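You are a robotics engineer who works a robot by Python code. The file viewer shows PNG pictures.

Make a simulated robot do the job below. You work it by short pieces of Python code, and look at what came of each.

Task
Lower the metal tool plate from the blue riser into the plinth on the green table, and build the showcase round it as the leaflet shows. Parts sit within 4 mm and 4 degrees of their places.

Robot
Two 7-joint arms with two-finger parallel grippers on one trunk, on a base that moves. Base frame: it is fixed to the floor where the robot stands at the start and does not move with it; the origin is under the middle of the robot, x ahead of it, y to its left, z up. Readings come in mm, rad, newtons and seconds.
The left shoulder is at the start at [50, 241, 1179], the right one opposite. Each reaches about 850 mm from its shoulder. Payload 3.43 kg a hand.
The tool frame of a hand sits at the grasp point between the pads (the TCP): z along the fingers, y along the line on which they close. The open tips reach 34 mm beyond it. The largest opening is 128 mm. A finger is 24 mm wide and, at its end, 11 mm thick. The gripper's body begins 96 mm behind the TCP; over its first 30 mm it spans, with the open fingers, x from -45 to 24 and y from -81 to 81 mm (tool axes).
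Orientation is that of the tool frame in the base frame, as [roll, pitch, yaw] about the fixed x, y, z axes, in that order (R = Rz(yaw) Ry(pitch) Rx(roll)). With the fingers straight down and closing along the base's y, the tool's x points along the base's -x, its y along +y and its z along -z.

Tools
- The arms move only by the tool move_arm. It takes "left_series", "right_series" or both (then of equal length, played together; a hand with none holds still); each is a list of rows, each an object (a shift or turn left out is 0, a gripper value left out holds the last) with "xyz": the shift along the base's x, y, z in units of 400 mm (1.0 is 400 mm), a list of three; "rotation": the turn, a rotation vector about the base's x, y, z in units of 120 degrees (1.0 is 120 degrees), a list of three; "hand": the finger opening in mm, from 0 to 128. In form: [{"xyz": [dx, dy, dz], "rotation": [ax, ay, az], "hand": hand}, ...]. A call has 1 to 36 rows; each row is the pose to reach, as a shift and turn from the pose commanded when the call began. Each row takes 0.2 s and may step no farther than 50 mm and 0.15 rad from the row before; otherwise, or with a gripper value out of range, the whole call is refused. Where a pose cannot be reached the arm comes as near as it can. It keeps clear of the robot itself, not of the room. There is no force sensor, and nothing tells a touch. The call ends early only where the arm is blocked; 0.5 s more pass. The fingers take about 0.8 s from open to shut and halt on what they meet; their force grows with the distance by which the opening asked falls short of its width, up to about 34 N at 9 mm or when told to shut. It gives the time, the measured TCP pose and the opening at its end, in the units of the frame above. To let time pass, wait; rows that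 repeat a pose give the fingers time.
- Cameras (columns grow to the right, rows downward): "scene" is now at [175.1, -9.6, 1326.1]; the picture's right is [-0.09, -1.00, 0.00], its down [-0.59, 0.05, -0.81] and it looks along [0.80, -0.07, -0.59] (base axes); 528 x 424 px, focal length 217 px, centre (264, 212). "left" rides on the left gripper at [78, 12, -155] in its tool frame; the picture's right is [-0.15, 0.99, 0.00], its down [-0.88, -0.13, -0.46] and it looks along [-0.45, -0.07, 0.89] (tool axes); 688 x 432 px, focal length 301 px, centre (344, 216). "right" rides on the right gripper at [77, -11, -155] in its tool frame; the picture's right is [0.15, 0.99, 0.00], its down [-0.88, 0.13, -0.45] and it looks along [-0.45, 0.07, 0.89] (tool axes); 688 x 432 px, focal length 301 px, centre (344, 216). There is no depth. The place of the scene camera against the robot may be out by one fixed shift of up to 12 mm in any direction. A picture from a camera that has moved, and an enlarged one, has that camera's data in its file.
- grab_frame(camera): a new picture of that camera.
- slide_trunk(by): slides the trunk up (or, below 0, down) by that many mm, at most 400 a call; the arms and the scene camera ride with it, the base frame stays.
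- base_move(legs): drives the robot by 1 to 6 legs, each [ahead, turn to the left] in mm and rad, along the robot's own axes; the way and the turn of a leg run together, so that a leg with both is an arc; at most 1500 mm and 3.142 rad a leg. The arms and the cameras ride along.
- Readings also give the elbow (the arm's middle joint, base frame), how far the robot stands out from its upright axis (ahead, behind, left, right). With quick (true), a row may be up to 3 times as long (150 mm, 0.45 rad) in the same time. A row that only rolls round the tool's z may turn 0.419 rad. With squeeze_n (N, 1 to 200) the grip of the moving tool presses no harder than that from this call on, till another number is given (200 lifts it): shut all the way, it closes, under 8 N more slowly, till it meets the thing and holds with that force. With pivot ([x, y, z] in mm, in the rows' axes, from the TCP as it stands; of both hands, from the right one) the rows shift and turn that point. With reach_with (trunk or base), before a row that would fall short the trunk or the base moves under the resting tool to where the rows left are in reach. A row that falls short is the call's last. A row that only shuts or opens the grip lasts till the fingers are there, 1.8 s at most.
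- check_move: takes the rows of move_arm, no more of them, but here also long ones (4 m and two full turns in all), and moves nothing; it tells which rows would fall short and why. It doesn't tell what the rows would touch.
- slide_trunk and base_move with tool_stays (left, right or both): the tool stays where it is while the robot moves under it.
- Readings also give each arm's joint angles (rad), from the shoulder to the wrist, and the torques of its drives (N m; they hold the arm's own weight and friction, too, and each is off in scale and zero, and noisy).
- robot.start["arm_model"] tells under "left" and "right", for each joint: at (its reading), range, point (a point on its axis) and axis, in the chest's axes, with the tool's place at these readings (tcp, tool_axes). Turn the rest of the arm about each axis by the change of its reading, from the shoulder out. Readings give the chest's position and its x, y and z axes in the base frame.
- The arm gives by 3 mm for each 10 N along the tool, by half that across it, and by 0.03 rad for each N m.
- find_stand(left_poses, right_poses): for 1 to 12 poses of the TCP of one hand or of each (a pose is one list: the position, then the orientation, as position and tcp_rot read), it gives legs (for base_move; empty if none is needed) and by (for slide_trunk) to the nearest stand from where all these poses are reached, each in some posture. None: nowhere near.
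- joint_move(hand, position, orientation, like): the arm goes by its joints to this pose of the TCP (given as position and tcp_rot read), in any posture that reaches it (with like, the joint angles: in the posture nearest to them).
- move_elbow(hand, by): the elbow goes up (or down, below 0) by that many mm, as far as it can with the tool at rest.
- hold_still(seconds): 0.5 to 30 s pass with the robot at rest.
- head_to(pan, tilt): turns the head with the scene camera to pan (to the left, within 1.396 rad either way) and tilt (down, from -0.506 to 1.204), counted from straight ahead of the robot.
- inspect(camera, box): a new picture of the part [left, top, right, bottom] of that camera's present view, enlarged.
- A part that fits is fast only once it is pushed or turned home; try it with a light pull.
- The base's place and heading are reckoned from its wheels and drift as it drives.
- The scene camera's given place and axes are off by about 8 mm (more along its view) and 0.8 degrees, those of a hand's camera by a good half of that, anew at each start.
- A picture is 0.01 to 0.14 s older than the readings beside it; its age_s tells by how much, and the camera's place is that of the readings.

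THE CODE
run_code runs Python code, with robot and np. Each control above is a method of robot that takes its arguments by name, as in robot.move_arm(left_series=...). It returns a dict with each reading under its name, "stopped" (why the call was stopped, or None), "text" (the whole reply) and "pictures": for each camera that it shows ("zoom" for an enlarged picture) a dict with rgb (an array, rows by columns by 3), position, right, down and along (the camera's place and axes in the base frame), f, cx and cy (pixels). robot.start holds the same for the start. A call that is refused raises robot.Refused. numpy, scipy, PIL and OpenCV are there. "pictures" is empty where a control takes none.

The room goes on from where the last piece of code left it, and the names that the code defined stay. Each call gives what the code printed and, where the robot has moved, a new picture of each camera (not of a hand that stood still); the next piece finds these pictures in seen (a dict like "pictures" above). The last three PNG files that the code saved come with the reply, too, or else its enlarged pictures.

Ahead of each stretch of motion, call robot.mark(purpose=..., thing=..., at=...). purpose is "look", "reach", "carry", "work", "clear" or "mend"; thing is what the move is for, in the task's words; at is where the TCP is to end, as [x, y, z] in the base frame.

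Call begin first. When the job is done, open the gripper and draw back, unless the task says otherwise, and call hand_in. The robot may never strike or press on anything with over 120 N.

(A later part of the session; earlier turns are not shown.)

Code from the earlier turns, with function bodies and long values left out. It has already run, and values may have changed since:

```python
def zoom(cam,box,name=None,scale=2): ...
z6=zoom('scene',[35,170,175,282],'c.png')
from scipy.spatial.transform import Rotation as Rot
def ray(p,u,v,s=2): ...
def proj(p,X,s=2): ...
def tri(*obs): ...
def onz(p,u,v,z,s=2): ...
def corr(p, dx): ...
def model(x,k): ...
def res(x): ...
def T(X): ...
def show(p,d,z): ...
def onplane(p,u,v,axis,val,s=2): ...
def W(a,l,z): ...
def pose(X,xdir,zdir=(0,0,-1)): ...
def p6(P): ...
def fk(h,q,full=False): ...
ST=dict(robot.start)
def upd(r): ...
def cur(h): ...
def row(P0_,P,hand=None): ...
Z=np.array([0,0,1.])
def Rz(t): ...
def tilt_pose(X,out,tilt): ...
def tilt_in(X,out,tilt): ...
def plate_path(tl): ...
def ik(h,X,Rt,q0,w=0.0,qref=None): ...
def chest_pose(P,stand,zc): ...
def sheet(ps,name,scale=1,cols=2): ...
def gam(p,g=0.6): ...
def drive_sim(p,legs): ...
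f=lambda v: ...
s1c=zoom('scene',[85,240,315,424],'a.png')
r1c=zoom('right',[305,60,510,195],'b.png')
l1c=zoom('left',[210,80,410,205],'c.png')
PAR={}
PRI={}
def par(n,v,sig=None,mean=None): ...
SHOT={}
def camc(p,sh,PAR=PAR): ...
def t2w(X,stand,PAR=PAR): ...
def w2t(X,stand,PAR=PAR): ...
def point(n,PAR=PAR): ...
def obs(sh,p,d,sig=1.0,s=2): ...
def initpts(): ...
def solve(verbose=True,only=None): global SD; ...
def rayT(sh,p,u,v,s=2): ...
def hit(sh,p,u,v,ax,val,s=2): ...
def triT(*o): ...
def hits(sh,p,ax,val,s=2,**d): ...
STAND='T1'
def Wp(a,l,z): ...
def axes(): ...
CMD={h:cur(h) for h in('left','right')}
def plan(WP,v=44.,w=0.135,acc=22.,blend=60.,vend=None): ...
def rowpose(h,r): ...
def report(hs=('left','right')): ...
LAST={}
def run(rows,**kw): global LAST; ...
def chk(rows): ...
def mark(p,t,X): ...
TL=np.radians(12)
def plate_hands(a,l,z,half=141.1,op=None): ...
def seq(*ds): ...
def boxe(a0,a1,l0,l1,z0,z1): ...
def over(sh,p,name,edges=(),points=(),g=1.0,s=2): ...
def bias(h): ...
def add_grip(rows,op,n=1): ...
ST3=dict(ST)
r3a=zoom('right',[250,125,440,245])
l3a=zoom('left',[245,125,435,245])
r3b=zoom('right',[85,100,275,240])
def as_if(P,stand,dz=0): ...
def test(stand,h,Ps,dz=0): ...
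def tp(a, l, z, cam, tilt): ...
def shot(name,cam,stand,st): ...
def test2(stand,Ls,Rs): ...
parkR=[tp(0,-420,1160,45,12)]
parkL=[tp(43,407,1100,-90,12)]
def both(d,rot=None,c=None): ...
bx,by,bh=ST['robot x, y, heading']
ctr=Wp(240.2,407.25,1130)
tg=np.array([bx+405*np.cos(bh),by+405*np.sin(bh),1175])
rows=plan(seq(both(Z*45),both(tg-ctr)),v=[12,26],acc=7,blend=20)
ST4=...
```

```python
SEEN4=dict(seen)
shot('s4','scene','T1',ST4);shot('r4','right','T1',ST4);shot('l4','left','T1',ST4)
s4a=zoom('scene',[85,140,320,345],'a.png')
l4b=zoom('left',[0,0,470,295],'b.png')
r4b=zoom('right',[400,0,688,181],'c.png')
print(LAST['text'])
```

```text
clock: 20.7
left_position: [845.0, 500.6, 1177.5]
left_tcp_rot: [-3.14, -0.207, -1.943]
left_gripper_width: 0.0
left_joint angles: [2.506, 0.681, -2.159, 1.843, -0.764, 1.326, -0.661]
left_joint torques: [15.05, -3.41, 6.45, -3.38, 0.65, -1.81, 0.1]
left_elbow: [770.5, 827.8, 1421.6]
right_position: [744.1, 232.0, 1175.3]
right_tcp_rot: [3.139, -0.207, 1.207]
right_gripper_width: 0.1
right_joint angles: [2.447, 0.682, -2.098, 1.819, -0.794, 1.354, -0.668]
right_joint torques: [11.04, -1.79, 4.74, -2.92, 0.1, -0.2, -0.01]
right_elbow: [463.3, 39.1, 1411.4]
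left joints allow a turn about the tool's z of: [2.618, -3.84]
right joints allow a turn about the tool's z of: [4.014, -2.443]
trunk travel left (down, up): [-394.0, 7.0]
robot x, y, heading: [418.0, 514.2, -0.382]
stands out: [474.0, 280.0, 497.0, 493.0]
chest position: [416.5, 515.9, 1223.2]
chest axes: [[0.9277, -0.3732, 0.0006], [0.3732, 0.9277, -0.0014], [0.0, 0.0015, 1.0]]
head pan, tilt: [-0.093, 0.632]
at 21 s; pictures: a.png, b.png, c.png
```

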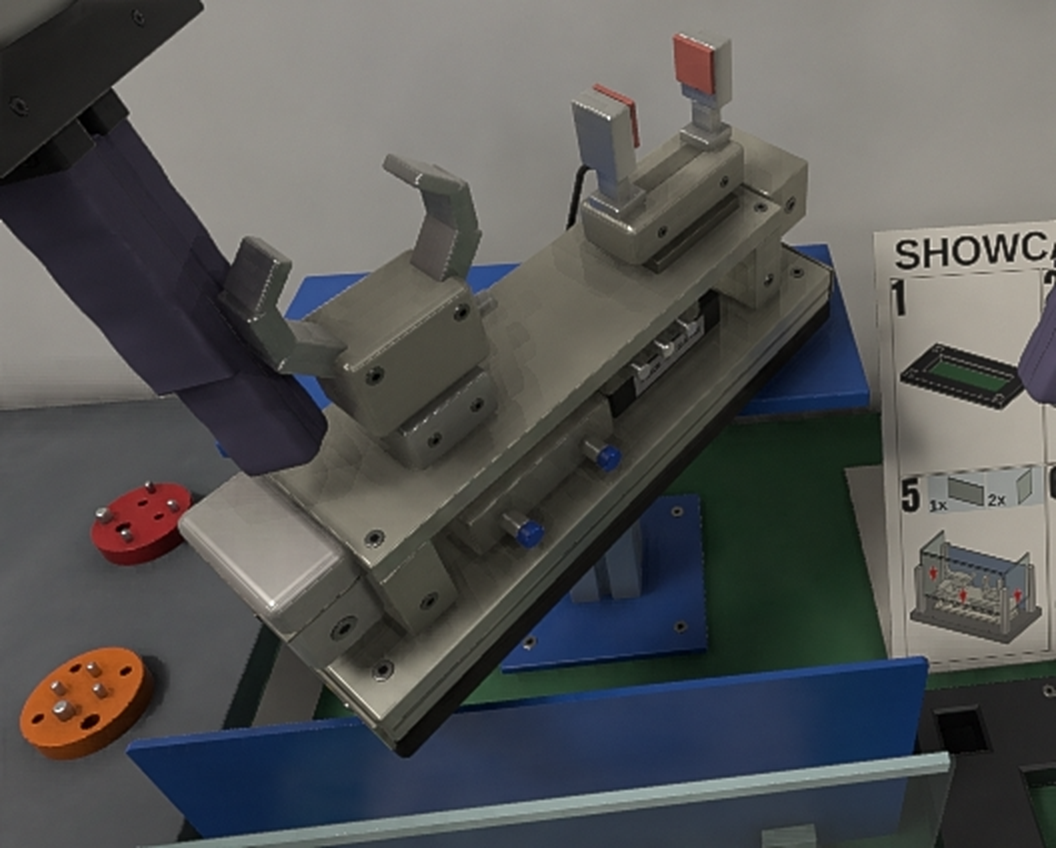

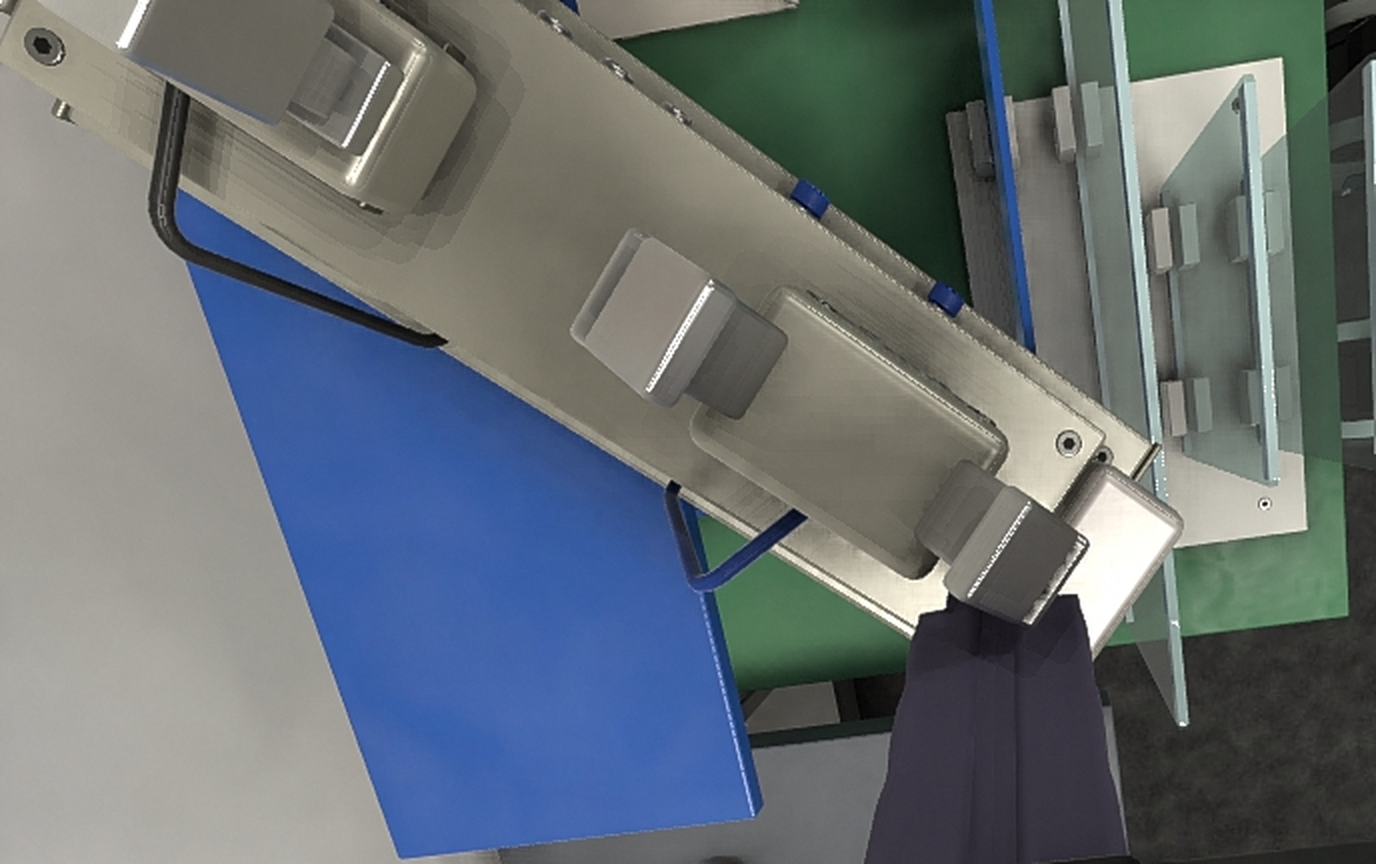

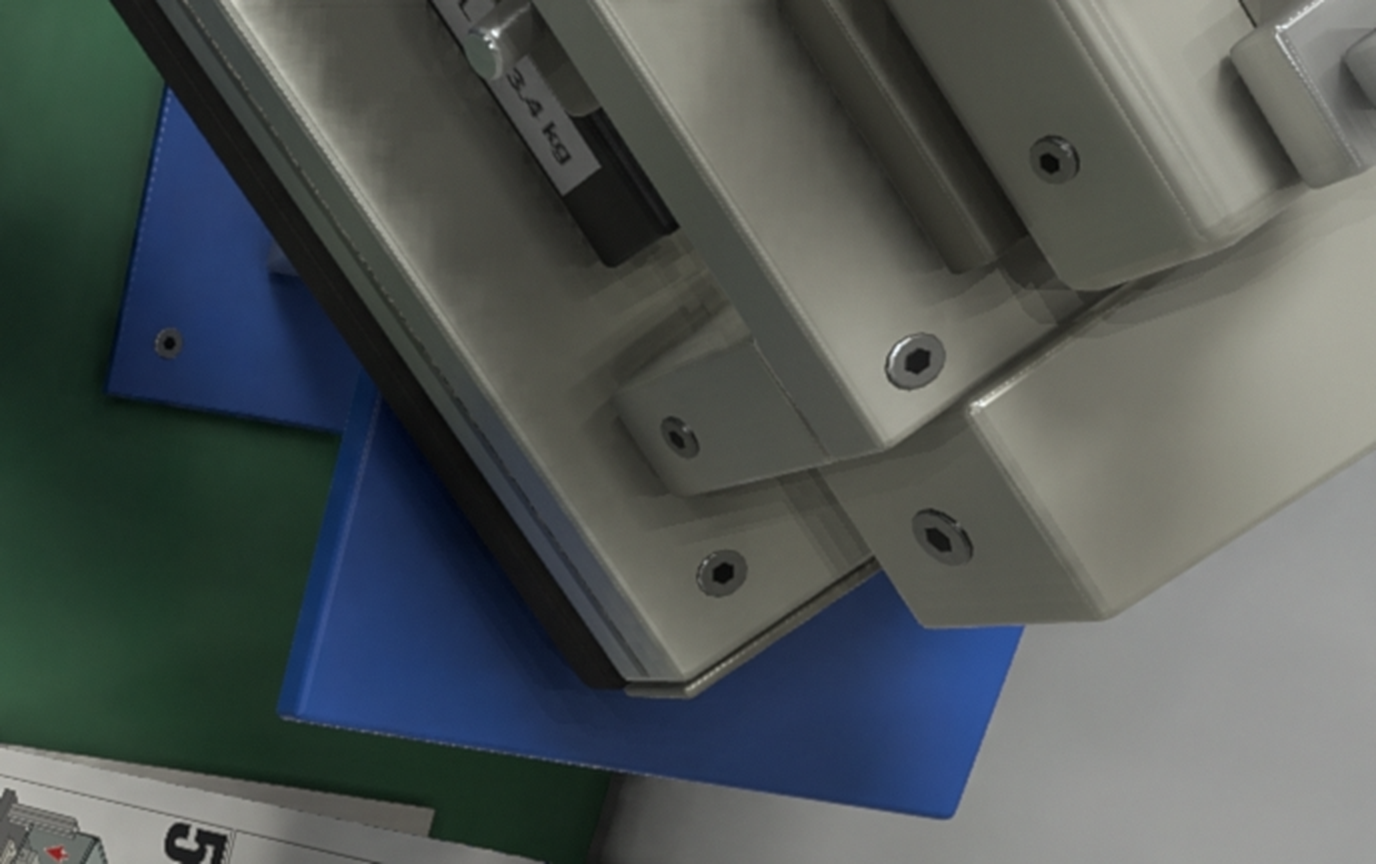

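```python
def plate_origin(Q=PAR):
    m=(Q['P_pdFR']+Q['P_pdFL']+Q['P_pdBR']+Q['P_pdBL'])/4;return m-[0,0,99.1]
def moved(Q,key,n):
    p=Q[key];return Rot.from_rotvec(p[3:]).as_matrix()@(Q['P_'+n]-plate_origin(Q))+p[:3]
def mv(key,**d): return {(moved,key,n):uv for n,uv in d.items()}
par('PL4',[140,380,1037,0,0,0.8],[100,100,100,1,1,1])
obs('s4',s4a,{**mv('PL4',pbR=(791,204),pdFR=(761,207),ppR=(768,280),psFR=(797,272),pdFL=(374,538),ppL=(429.5,602),pbL=(343.5,628),psFL=(382,669)),**dict(rbFR=(681,626),rbBR=(677.5,511.5),rbFL=(529.5,641))})
obs('l4',l4b,{**mv('PL4',pdFL=(1068.5,442.5),psFL=(1102,457),pdBR=(44,46)),**dict(kL=(1264.5,504))})
obs('r4',r4b,{**mv('PL4',pdFR=(915.5,361),psFR=(722,573),ppR=(679,437),pbR=(942,538)),**dict(rbFR=(169,343))},1.5)
solve()
print(plate_origin())
def PLx(key,X): p=PAR[key];return np.array(X,float)@Rot.from_rotvec(p[3:]).as_matrix().T+p[:3]
print('ypr',Rot.from_rotvec(PAR['PL4'][3:]).as_euler('ZXY',degrees=True))
for c in [(-50,-150,0),(50,-150,0),(-50,150,0),(50,150,0),(0,0,0),(0,0,60),(0,-137.7,82),(0,135,85),(8,126,185.6)]: print(c,PLx('PL4',c))
Rp=Rot.from_rotvec(PAR['PL4'][3:]).as_matrix();print('normal',Rp[:,2])
X,R=cur('left')
for c in [(12,0,34),(-12,0,34),(12,11,34),(12,-11,34),(12,0,0),(12,0,-30)]: print('finger',c,w2t(X+R@c,'T1'),'in plate',(w2t(X+R@c,'T1')-PAR['PL4'][:3])@Rp)
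print('blue top',triT(('s4',s4a,127,745),('s1',s1c,89,376),('s0',z6,205,70),('r1',r1c,1251,808),('l1',l1c,1281,660)),triT(('s4',s4a,927,659),('s1',s1c,979,276),('s0',z6,887,180),('r1',r1c,82,666)))
hits('s4',s4a,'z',989,TL=(127,745),TR=(927,659))
print('riser');hits('l4',l4b,'z',1037.7,FL=(751,815),BL=(400,858));hits('r4',r4b,'z',1037.7,FR=(298,720),BR=(951,819))
```

```text
cost 65.1 n 240
scene [-0.2   1.75 -2.29 -0.19  0.39  0.39] [3.13 3.16 3.9  0.08 0.08 0.08]
right [ 0.82 -3.22  1.09 -0.22  0.15  0.04] [0.27 0.41 1.34 0.06 0.06 0.07]
left [-1.57 -0.75 -6.62 -0.01  0.14 -0.27] [0.31 0.43 1.37 0.07 0.07 0.07]
shift [-2.91  0.59 -1.28] [3.62 3.15 3.48]
fing [11.73  0.71 34.38] [0.14 0.37 0.63]
plinth [ 99.86 119.84 830.12] [0.18 0.21 1.6 ]
T0 [626.37  60.46 -21.63] [0.99 0.82 0.09]
T1 [631.38  75.09 -21.07] [0.66 0.74 0.07]
PL4 [ 145.3   387.45 1035.56   -0.07   -0.17    0.82] [0.64 0.77 1.44 0.   0.   0.  ]
[ 239.98  407.24 1038.32]
ypr [46.9  -7.23 -7.05]
(-50, -150, 0) [ 220.62  249.01 1048.35]
(50, -150, 0) [ 287.3   322.54 1060.53]
(-50, 150, 0) [   3.31  452.36 1010.59]
(50, 150, 0) [  69.98  525.88 1022.77]
(0, 0, 0) [ 145.3   387.45 1035.56]
(0, 0, 60) [ 134.79  387.19 1094.63]
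(0, -137.7, 82) [ 230.69  293.76 1133.62]
(0, 135, 85) [  32.63  478.58 1102.26]
(8, 126, 185.6) [  26.86  477.93 1203.41]
normal [-0.18 -0.    0.98]
finger (12, 0, 34) [  46.33  455.13 1146.69] in plate [ -2.69 103.58 126.45]
finger (-12, 0, 34) [  46.44  478.61 1141.76] in plate [ 14.04 120.04 121.47]
finger (12, 11, 34) [  35.33  455.17 1146.68] in plate [-10.   111.58 128.36]
finger (12, -11, 34) [  57.33  455.08 1146.71] in plate [  4.61  95.58 124.54]
finger (12, 0, 0) [  46.31  462.11 1179.97] in plate [  6.48 104.14 159.18]
finger (12, 0, -30) [  46.29  468.28 1209.33] in plate [ 14.58 104.64 188.07]
blue top (array([ 34.96, 578.36, 989.44]), array([0.94, 0.37, 0.64, 0.82, 0.52])) (array([ 35.72, 230.65, 989.73]), array([0.23, 0.2 , 0.61, 0.44]))
   TL [ 36.31 579.02 989.  ]
   TR [ 35.89 230.56 989.  ]
riser
   FL [ 167.53  572.6  1037.7 ]
   BL [ 314.5   573.26 1037.7 ]
   FR [ 166.64  234.69 1037.7 ]
   BR [ 314.    235.14 1037.7 ]
at 21 s; pictures: none, as the robot has not moved
```

```python
s4b=zoom('scene',[105,165,205,275]);l4c=zoom('left',[285,145,400,235])
s4c=zoom('scene',[195,140,283,222])
over('s4',s4b,'a.png',g=0.7);over('l4',l4c,'b.png',g=0.7);over('s4',s4c,'c.png',g=0.8);
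```

```text
at 21 s; pictures: a.png, b.png, c.png
```

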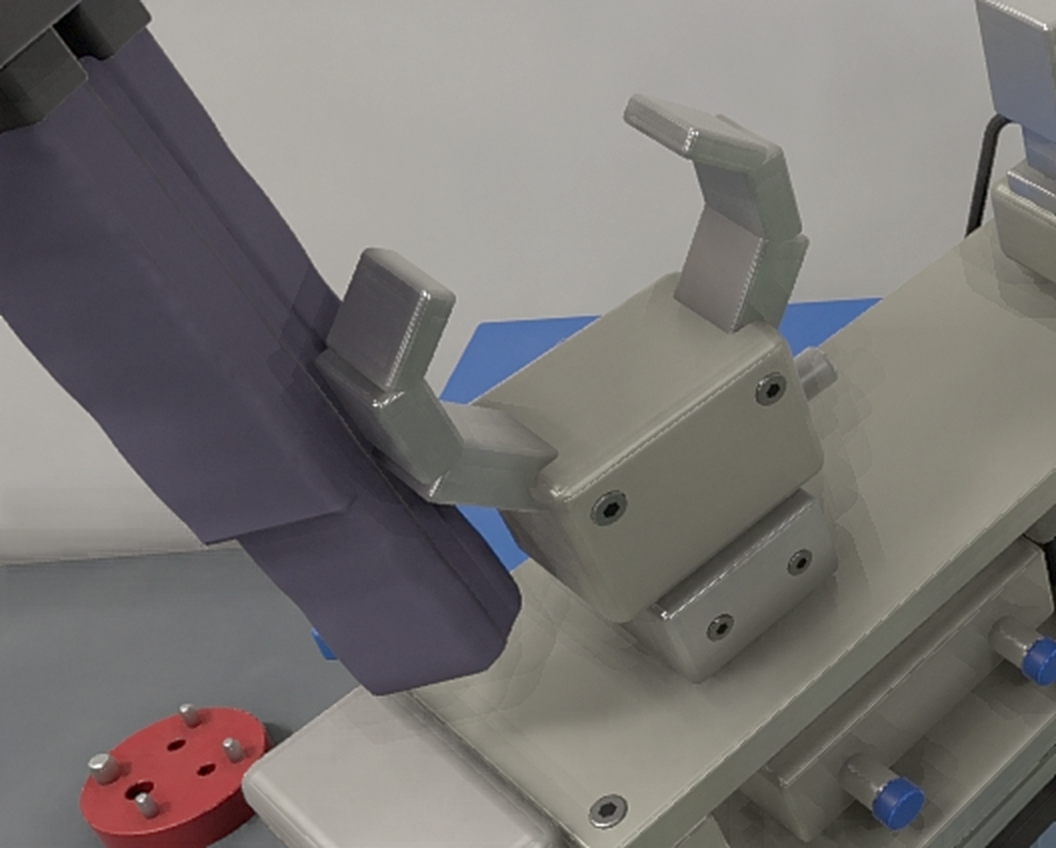

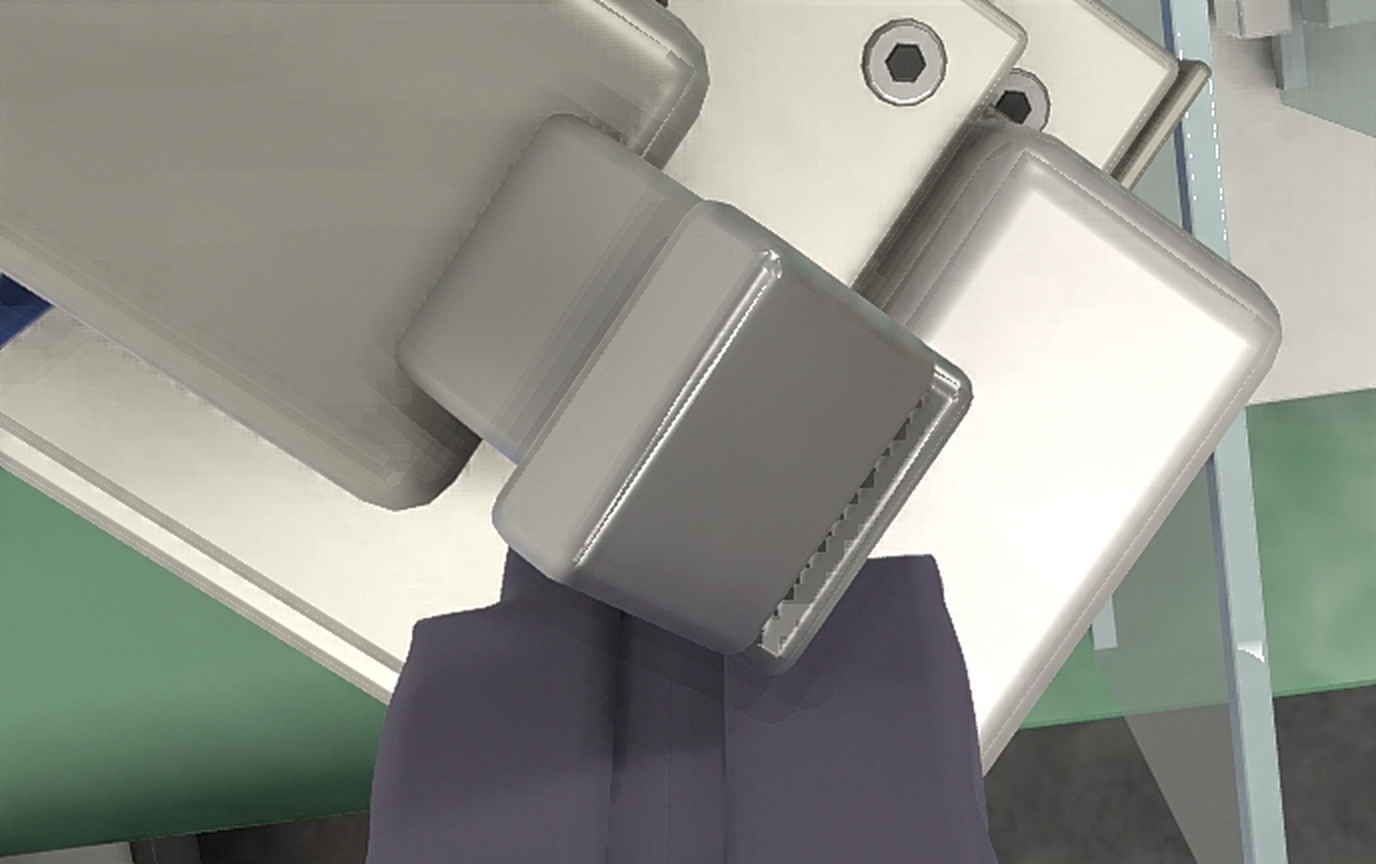

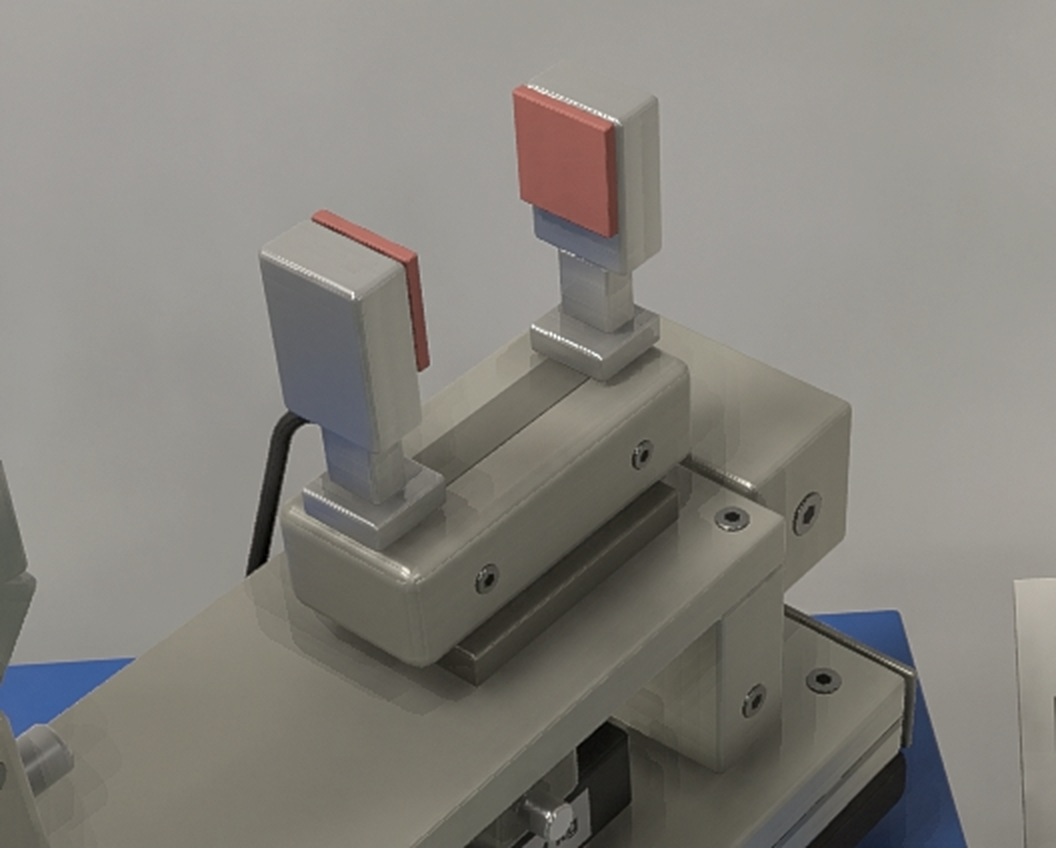

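```python
A_,L_=axes()
Rr=tilt_in([0,0,0],-L_,TL)[1]
tipT=PLx('PL4',(18,-137,99.5));print(tipT)
def rtip(t,dz=0): return (Wp(*t)+Z*dz-Rr[:,2]*34.3,Rr)
wp=[(Wp(215,245,1222),Rr),rtip(tipT,28),rtip(tipT,9),rtip(tipT,3.9-4)]
rows=plan({'right':wp},v=[36,22,12,4],acc=10,blend=[45,12,2])
for r_ in rows['right_series']: print(w2t(rowpose('right',r_)[0],STAND),end=' ')
if chk(rows):
    mark('mend','metal tool plate',wp[-1][0])
    r=run(rows);report(['left'])
    s5a=zoom('scene',[85,140,320,345],'a.png')
```

```text
[ 239.12  307.39 1152.96]
[  55.04  188.12 1177.28] [  70.87  193.75 1181.7 ] [  95.46  202.49 1188.58] [ 127.05  213.72 1197.41] [ 159.22  225.16 1206.4 ] [ 191.3   236.7  1215.34] [ 215.56  254.1  1219.44] [ 227.82  274.36 1218.02] [ 236.28  293.75 1215.22] [ 239.12  300.26 1203.61] [ 239.12  300.26 1194.13] [ 239.12  300.26 1190.12] [ 239.12  300.26 1186.41] 13 rows: every row is in reach
right T [ 240.12  299.46 1192.4 ] off [ 1.   -0.8   5.99] [-0.14 -0.59 -0.24] open 0.1 q [2.016, -0.106, -2.063, 0.403, -0.73, 1.681, -1.086] tq [11.9, 0.39, 1.28, -1.65, 0.01, 0.45, 0.03]
chest [416.3, 515.9, 1223.1] base [418.1, 514.2, -0.382] t 23.7
left T [  47.2   473.64 1177.  ] off [-1.01  4.2   1.  ] [ 0.03 -0.09 -0.17] open 0.0 q [2.505, 0.679, -2.159, 1.841, -0.764, 1.325, -0.661] tq [14.66, -4.6, 6.19, -2.82, 0.87, -1.28, 0.07]
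chest [416.3, 515.9, 1223.1] base [418.1, 514.2, -0.382] t 23.7
at 24 s; pictures: scene, right, a.png
```

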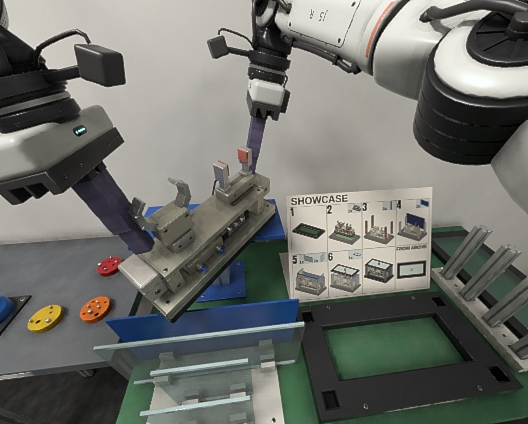

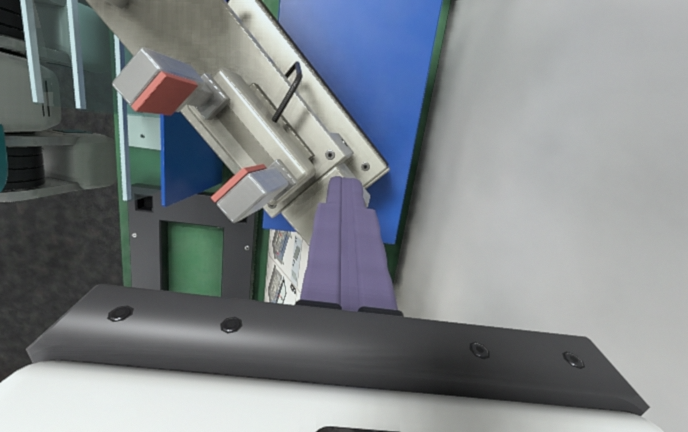

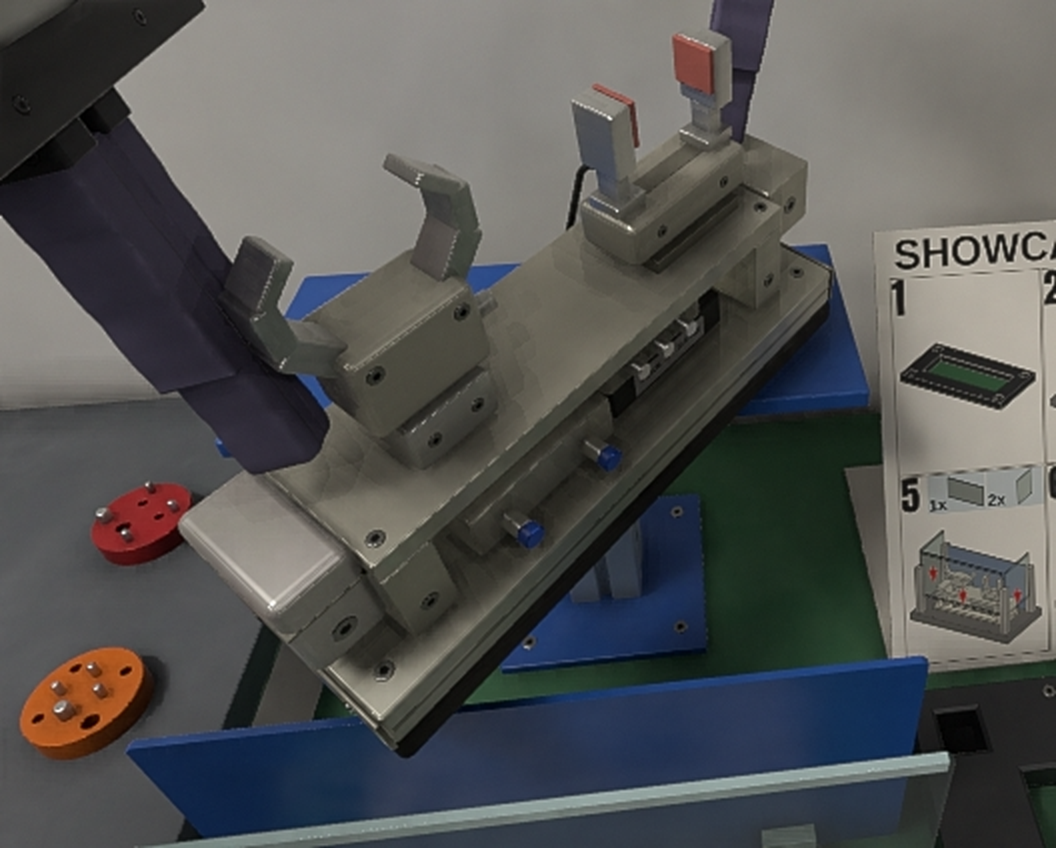

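```python
zd_=L_*np.sin(np.radians(20))+A_*np.sin(np.radians(7));zd_=zd_-Z*np.sqrt(1-zd_@zd_)
Rr2=pose([0,0,0],L_,zd_)[1]
PR=(Wp(258,307.8,1138)-Rr2[:,2]*34.3,Rr2)
PLf=(CMD['left'][0]+A_*29+Z*19.6,CMD['left'][1])
rows=plan({'left':[PLf],'right':[PR]},v=9,acc=4)
if chk(rows):
    mark('mend','metal tool plate',PR[0])
    r=run(rows);ST6=dict(ST)
    s6a=zoom('scene',[85,130,320,335],'a.png');l6b=zoom('left',[0,0,470,295],'b.png');r6b=zoom('right',[200,60,460,224],'c.png')
```

```text
9 rows: every row is in reach
left T [  73.41  474.31 1193.9 ] off [-3.8   4.87 -1.7 ] [ 0.43  0.43 -0.22] open 0.0 q [2.464, 0.625, -2.133, 1.689, -0.745, 1.4, -0.723] tq [18.98, -3.35, 7.34, -3.91, 0.55, -1.94, 0.1]
right T [ 252.25  296.63 1175.9 ] off [-1.57  0.56  5.94] [-0.16 -0.24 -0.27] open 0.1 q [2.058, 0.126, -2.025, 0.805, -0.742, 1.356, -1.031] tq [11.37, 0.26, 2.38, -0.8, 0.08, -0.08, -0.07]
chest [417.5, 516.6, 1223.0] base [418.0, 514.3, -0.382] t 26.0
at 26 s; pictures: scene, right, left, a.png, b.png, c.png
```

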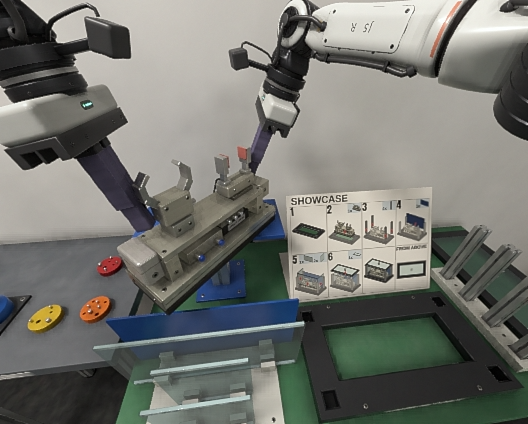

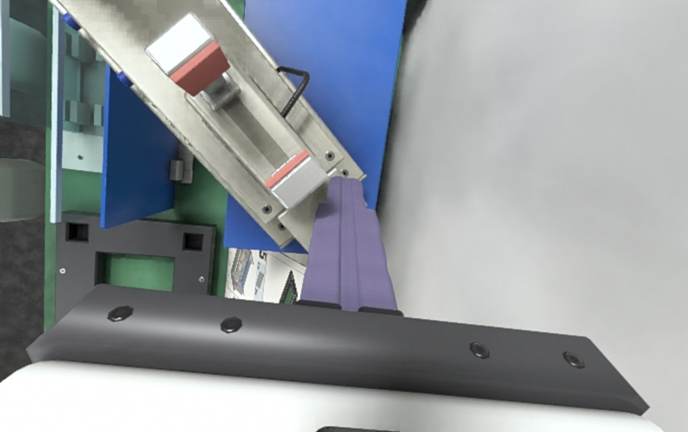

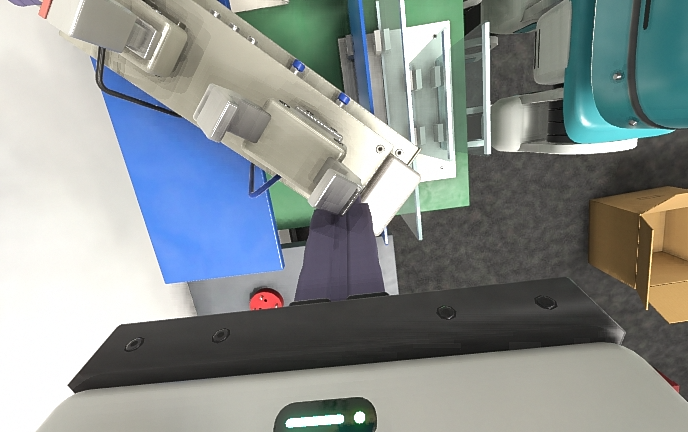

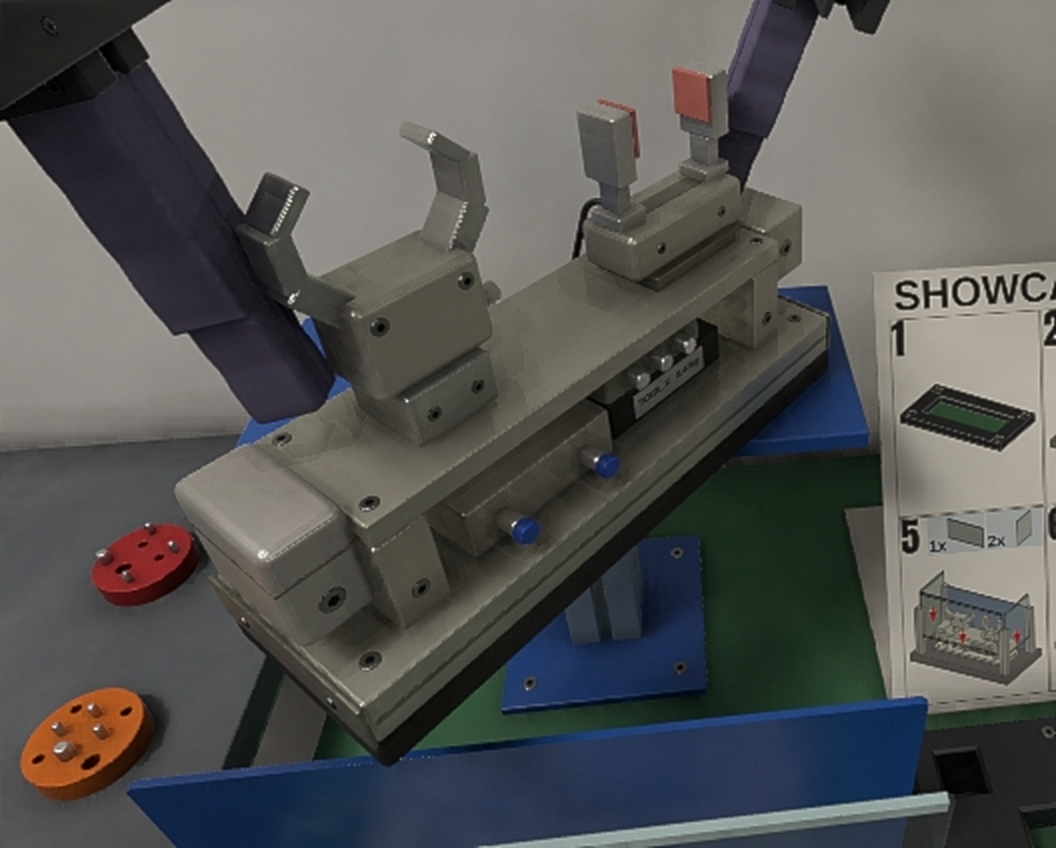

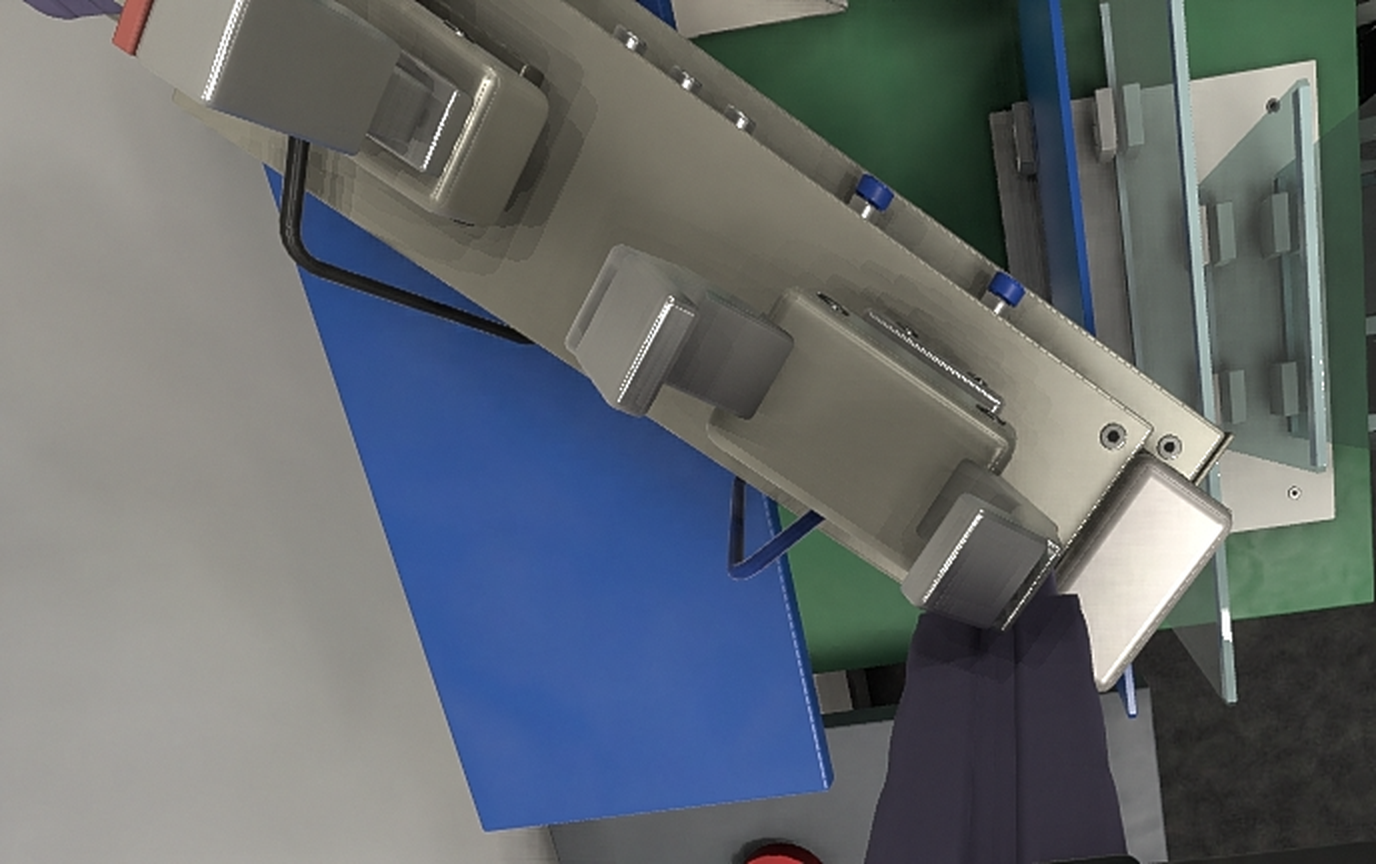

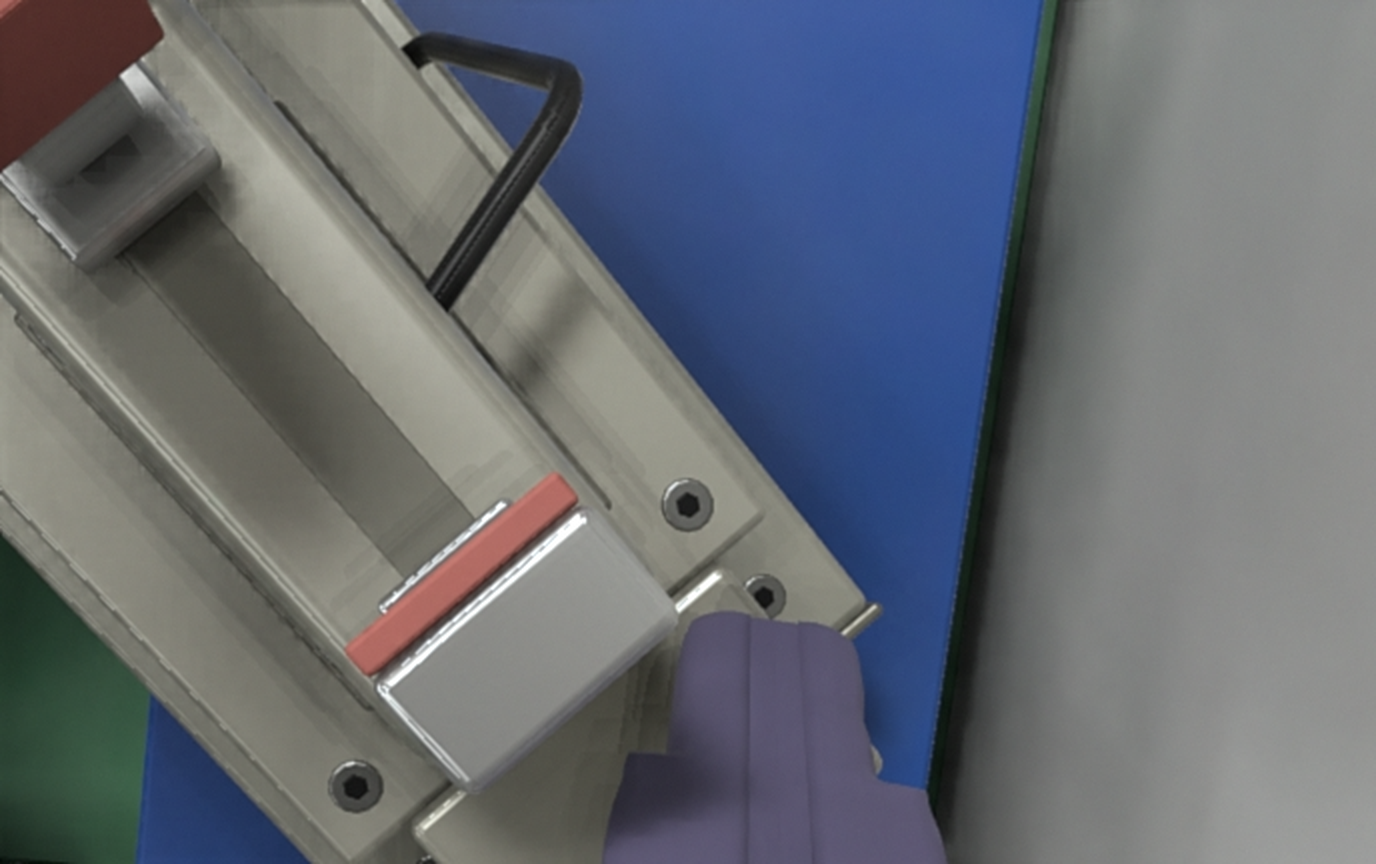

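```python
def shots(i,st,cams='srl'):
    for c in cams: shot(c+str(i),{'s':'scene','r':'right','l':'left'}[c],STAND,st)
shots(6,ST6)
par('PL6',[145,387,1038,0,0,0.82],[100,100,100,1,1,1])
obs('s6',s6a,{**mv('PL6',pbR=(785,246),pdFR=(757,241),ppR=(766,318),psFR=(794,318),pdFL=(369,503),pdBL=(281,439),ppL=(420,588),pbL=(333,600),psFL=(370,660)),**dict(rbFR=(680.5,667),rbBR=(677.5,552.5),rbFL=(530,683))})
obs('l6',l6b,{**mv('PL6',pdFL=(1113,436),psFL=(1169,446)),**dict(kL=(1294,492.5),kR=(1272.5,105.5))})
obs('r6',r6b,mv('PL6',pdFR=(355,786),pdBR=(688,504)),1.5)
solve(False);print(PAR['PL6'],Rot.from_rotvec(PAR['PL6'][3:]).as_euler('ZXY',degrees=True))
for c in [(-50,-150,0),(50,-150,0),(-50,150,0),(50,150,0),(0,0,0),(0,-137.7,82),(0,135,85)]: print(c,PLx('PL6',c))
Rp=Rot.from_rotvec(PAR['PL6'][3:]).as_matrix()
for h in ('left','right'):
    X,R=cur(h)
    for c in [(0,0,34),(-12,-10,34),(-12,10,34),(12,0,34)]: print(h,c,w2t(X+R@c,'T1'),'in plate',(w2t(X+R@c,'T1')-PAR['PL6'][:3])@Rp)
```

```text
[ 144.82  387.24 1038.6    -0.     -0.      0.83] [47.56 -0.04 -0.1 ]
(-50, -150, 0) [ 221.78  249.12 1038.63]
(50, -150, 0) [ 289.26  322.92 1038.81]
(-50, 150, 0) [   0.39  451.57 1038.4 ]
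(50, 150, 0) [  67.87  525.37 1038.57]
(0, 0, 0) [ 144.82  387.24 1038.6 ]
(0, -137.7, 82) [ 246.3   294.26 1120.71]
(0, 135, 85) [  45.05  478.28 1123.5 ]
left (0, 0, 34) [  73.06  467.62 1160.59] in plate [ 11.1  107.1  122.05]
left (-12, -10, 34) [  83.08  479.35 1158.11] in plate [ 26.51 107.63 119.55]
left (-12, 10, 34) [  63.08  479.41 1158.26] in plate [ 13.06 122.43 119.73]
left (12, 0, 34) [  73.05  455.87 1163.  ] in plate [  2.42  99.18 124.47]
right (0, 0, 34) [ 256.54  308.32 1144.21] in plate [  17.33 -135.78  105.47]
right (-12, -10, 34) [ 247.13  297.07 1138.83] in plate [   2.67 -136.43  100.12]
right (-12, 10, 34) [ 266.95  296.99 1141.51] in plate [  15.99 -151.11  102.76]
right (12, 0, 34) [ 256.04  319.61 1148.24] in plate [  25.33 -127.8   109.49]
at 26 s; pictures: none, as the robot has not moved
```

```python
def plate_tool(p,side,lp,zp,tilt=12,ap=0):
    # p: plate pose (a,l,z,yaw) in table axes
    R=Rz(p[3]);X=np.array(p[:3])+R@[ap,side*lp,zp];out=Rz(PAR[STAND][2]+p[3])@[0,side,0]
    return tilt_in(Wp(*X),out,np.radians(tilt))
p6_=[*PAR['PL6'][:3],PAR['PL6'][5]]
X0,R0_=CMD['left']
w1=(X0-A_*14+L_*42+Z*10,R0_,0)
w2=plate_tool(p6_,1,172,170)+(60,)
w3=plate_tool(p6_,1,154,148)+(88,)
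Rw=(CMD['right'][0]-Z*1.5,CMD['right'][1])
rows=plan({'left':[w1,w2,w3],'right':[Rw,Rw,Rw]},v=[14,36,14],acc=10,blend=[12,8])
for r_ in rows['left_series']:
    X,R=rowpose('left',r_);print((w2t(X,STAND)-PAR['PL6'][:3])@Rp,round(r_['hand']),end='; ')
if chk(rows):
    mark('mend','metal tool plate',plate_tool(p6_,1,141.3,83)[0])
    r=run(rows);ST7=dict(ST)
    s7a=zoom('scene',[60,130,295,335],'a.png');l7a=zoom('left',[225,90,475,247],'b.png')
```

```text
[ 19.11 112.15 158.8 ] 0; [ 25.69 123.95 161.85] 0; [ 32.35 135.94 164.94] 0; [ 34.62 145.8  167.24] 4; [ 30.5  148.93 167.59] 10; [ 25.66 152.61 167.99] 18; [ 20.81 156.29 168.4 ] 26; [ 15.96 159.97 168.81] 34; [ 11.11 163.65 169.22] 42; [  6.29 167.32 169.63] 50; [  2.37 170.29 169.96] 57; [  0.28 166.94 164.1 ] 68; [  0.26 158.27 153.49] 81; [  0.26 153.88 148.12] 88; 14 rows: every row is in reach
left T [  30.94  491.   1186.2 ] off [-0.24 -0.16 -0.4 ] [ 0.09 -0.2   0.37] open 87.9 q [2.555, 0.785, -2.066, 2.011, -0.942, 1.351, 0.33] tq [11.69, -3.8, 4.17, -2.59, -0.21, -0.17, 0.0]
right T [ 252.15  296.67 1175.8 ] off [-1.63  0.43  7.34] [ 0.06 -0.01 -0.13] open 0.1 q [2.058, 0.126, -2.023, 0.803, -0.74, 1.356, -1.03] tq [9.5, -0.5, 1.17, -0.52, -0.36, 0.2, -0.01]
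chest [415.8, 516.6, 1222.5] base [418.0, 514.2, -0.382] t 29.8
at 30 s; pictures: scene, left, a.png, b.png
```

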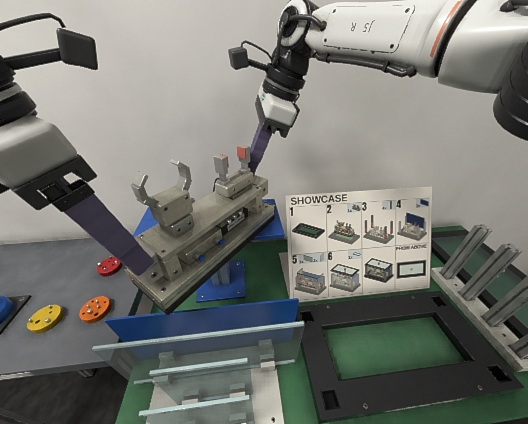

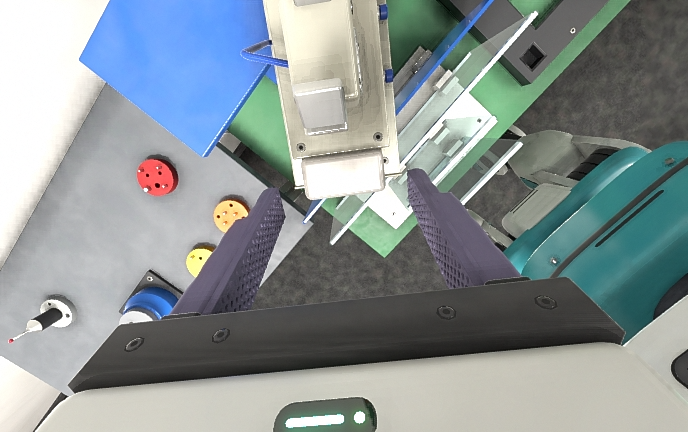

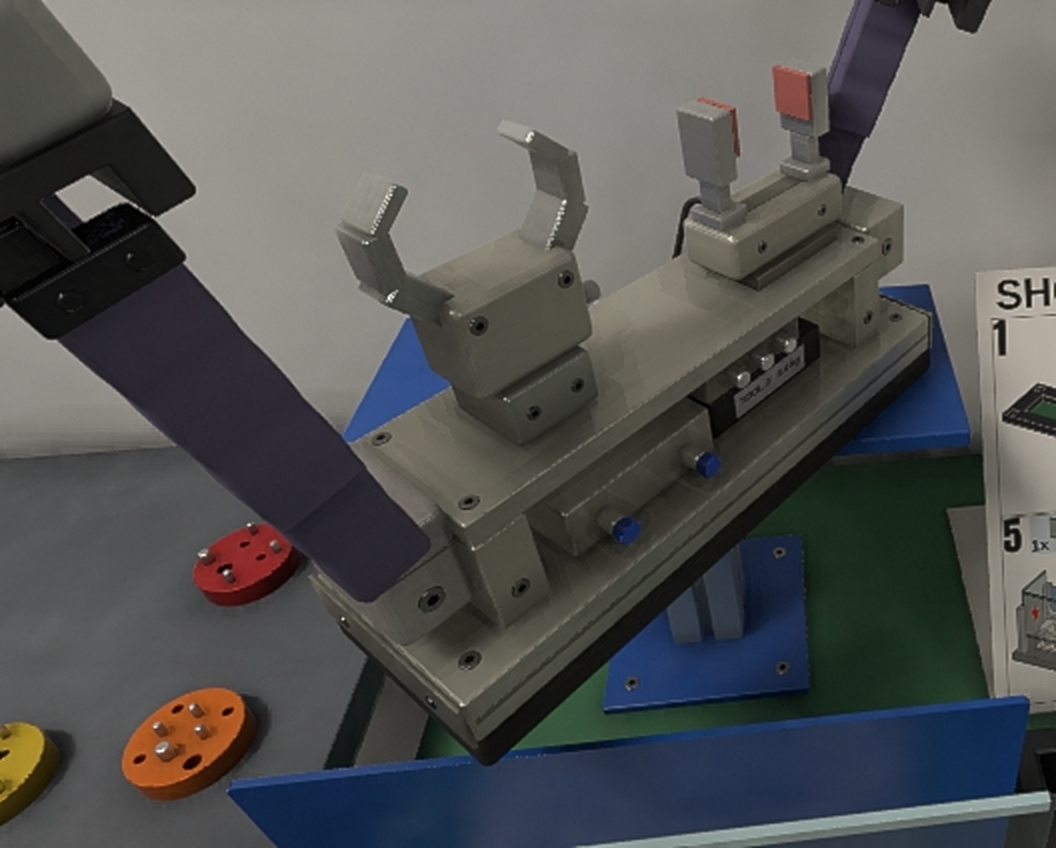

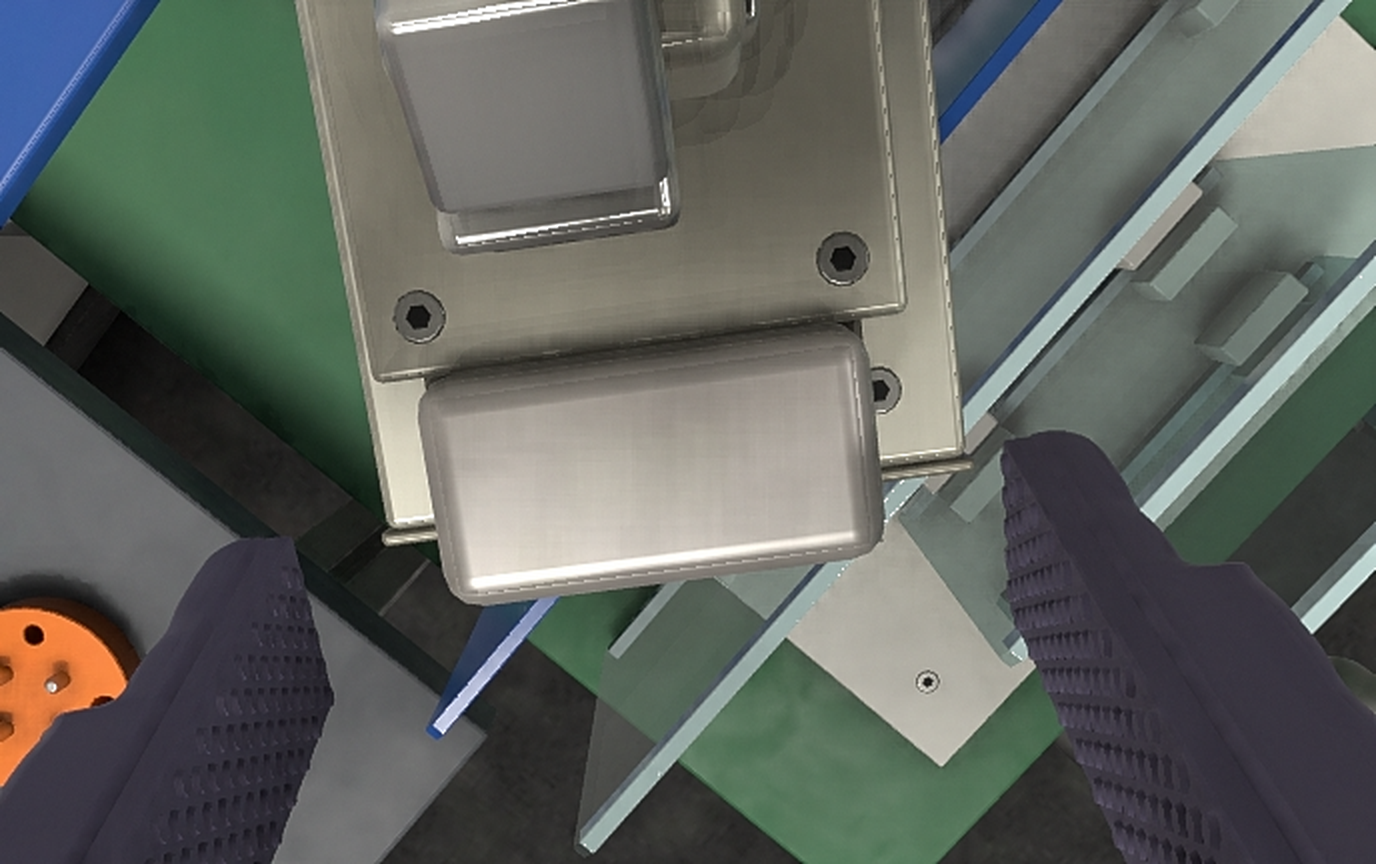

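```python
shots(7,ST7,'sl')
par('PL7',PAR['PL6'],[100,100,100,1,1,1])
obs('s7',s7a,{**mv('PL7',pbR=(886,246),pdFR=(858,240),ppR=(868,318),psFR=(895,317),pdFL=(468,502),pdBL=(380,438),ppL=(520,587),pbL=(431.5,599.5),psFL=(469,659)),**dict(rbFR=(782,667),rbBR=(779,552.5),rbFL=(631,683))})
obs('l7',l7a,{**mv('PL7',pdFL=(843,258),pdBL=(419,316),psFL=(880,389)),**dict(kL=(927.5,682))})
solve(False);print(PAR['PL7'],Rot.from_rotvec(PAR['PL7'][3:]).as_euler('ZXY',degrees=True),PAR['n_l7'])
p7=[*PAR['PL7'][:3],PAR['PL7'][5]]
G=plate_tool(p7,1,142,84)+(82,)
rows=plan({'left':[G]},v=20,acc=10);add_grip(rows,0,2)
if chk(rows):
    mark('mend','metal tool plate',G[0])
    r=run(rows);ST8=dict(ST);report(['right'])
    l8a=zoom('left',[245,125,435,245],'a.png')
```

```text
[ 144.53  387.28 1038.82   -0.      0.      0.83] [47.61  0.03  0.12] [ 0.06 -0.69 -0.11  0.   -0.   -0.  ]
7 rows: every row is in reach
left T [  38.98  482.38 1123.  ] off [-0.67 -0.63  0.18] [-0.03 -0.17  0.12] open 59.9 q [2.452, 0.766, -2.142, 2.096, -1.077, 1.189, 0.393] tq [13.9, -1.85, 4.19, -2.44, -0.55, 0.14, -0.01]
chest [416.2, 514.9, 1223.3] base [418.0, 514.2, -0.382] t 32.2
right T [ 252.35  296.69 1175.8 ] off [-1.63  0.43  7.34] [ 0.06 -0.12 -0.17] open 0.1 q [2.058, 0.126, -2.023, 0.805, -0.74, 1.354, -1.03] tq [9.37, -0.54, 1.01, -0.62, -0.39, 0.25, 0.05]
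chest [416.2, 514.9, 1223.3] base [418.0, 514.2, -0.382] t 32.2
at 32 s; pictures: scene, left, a.png
```

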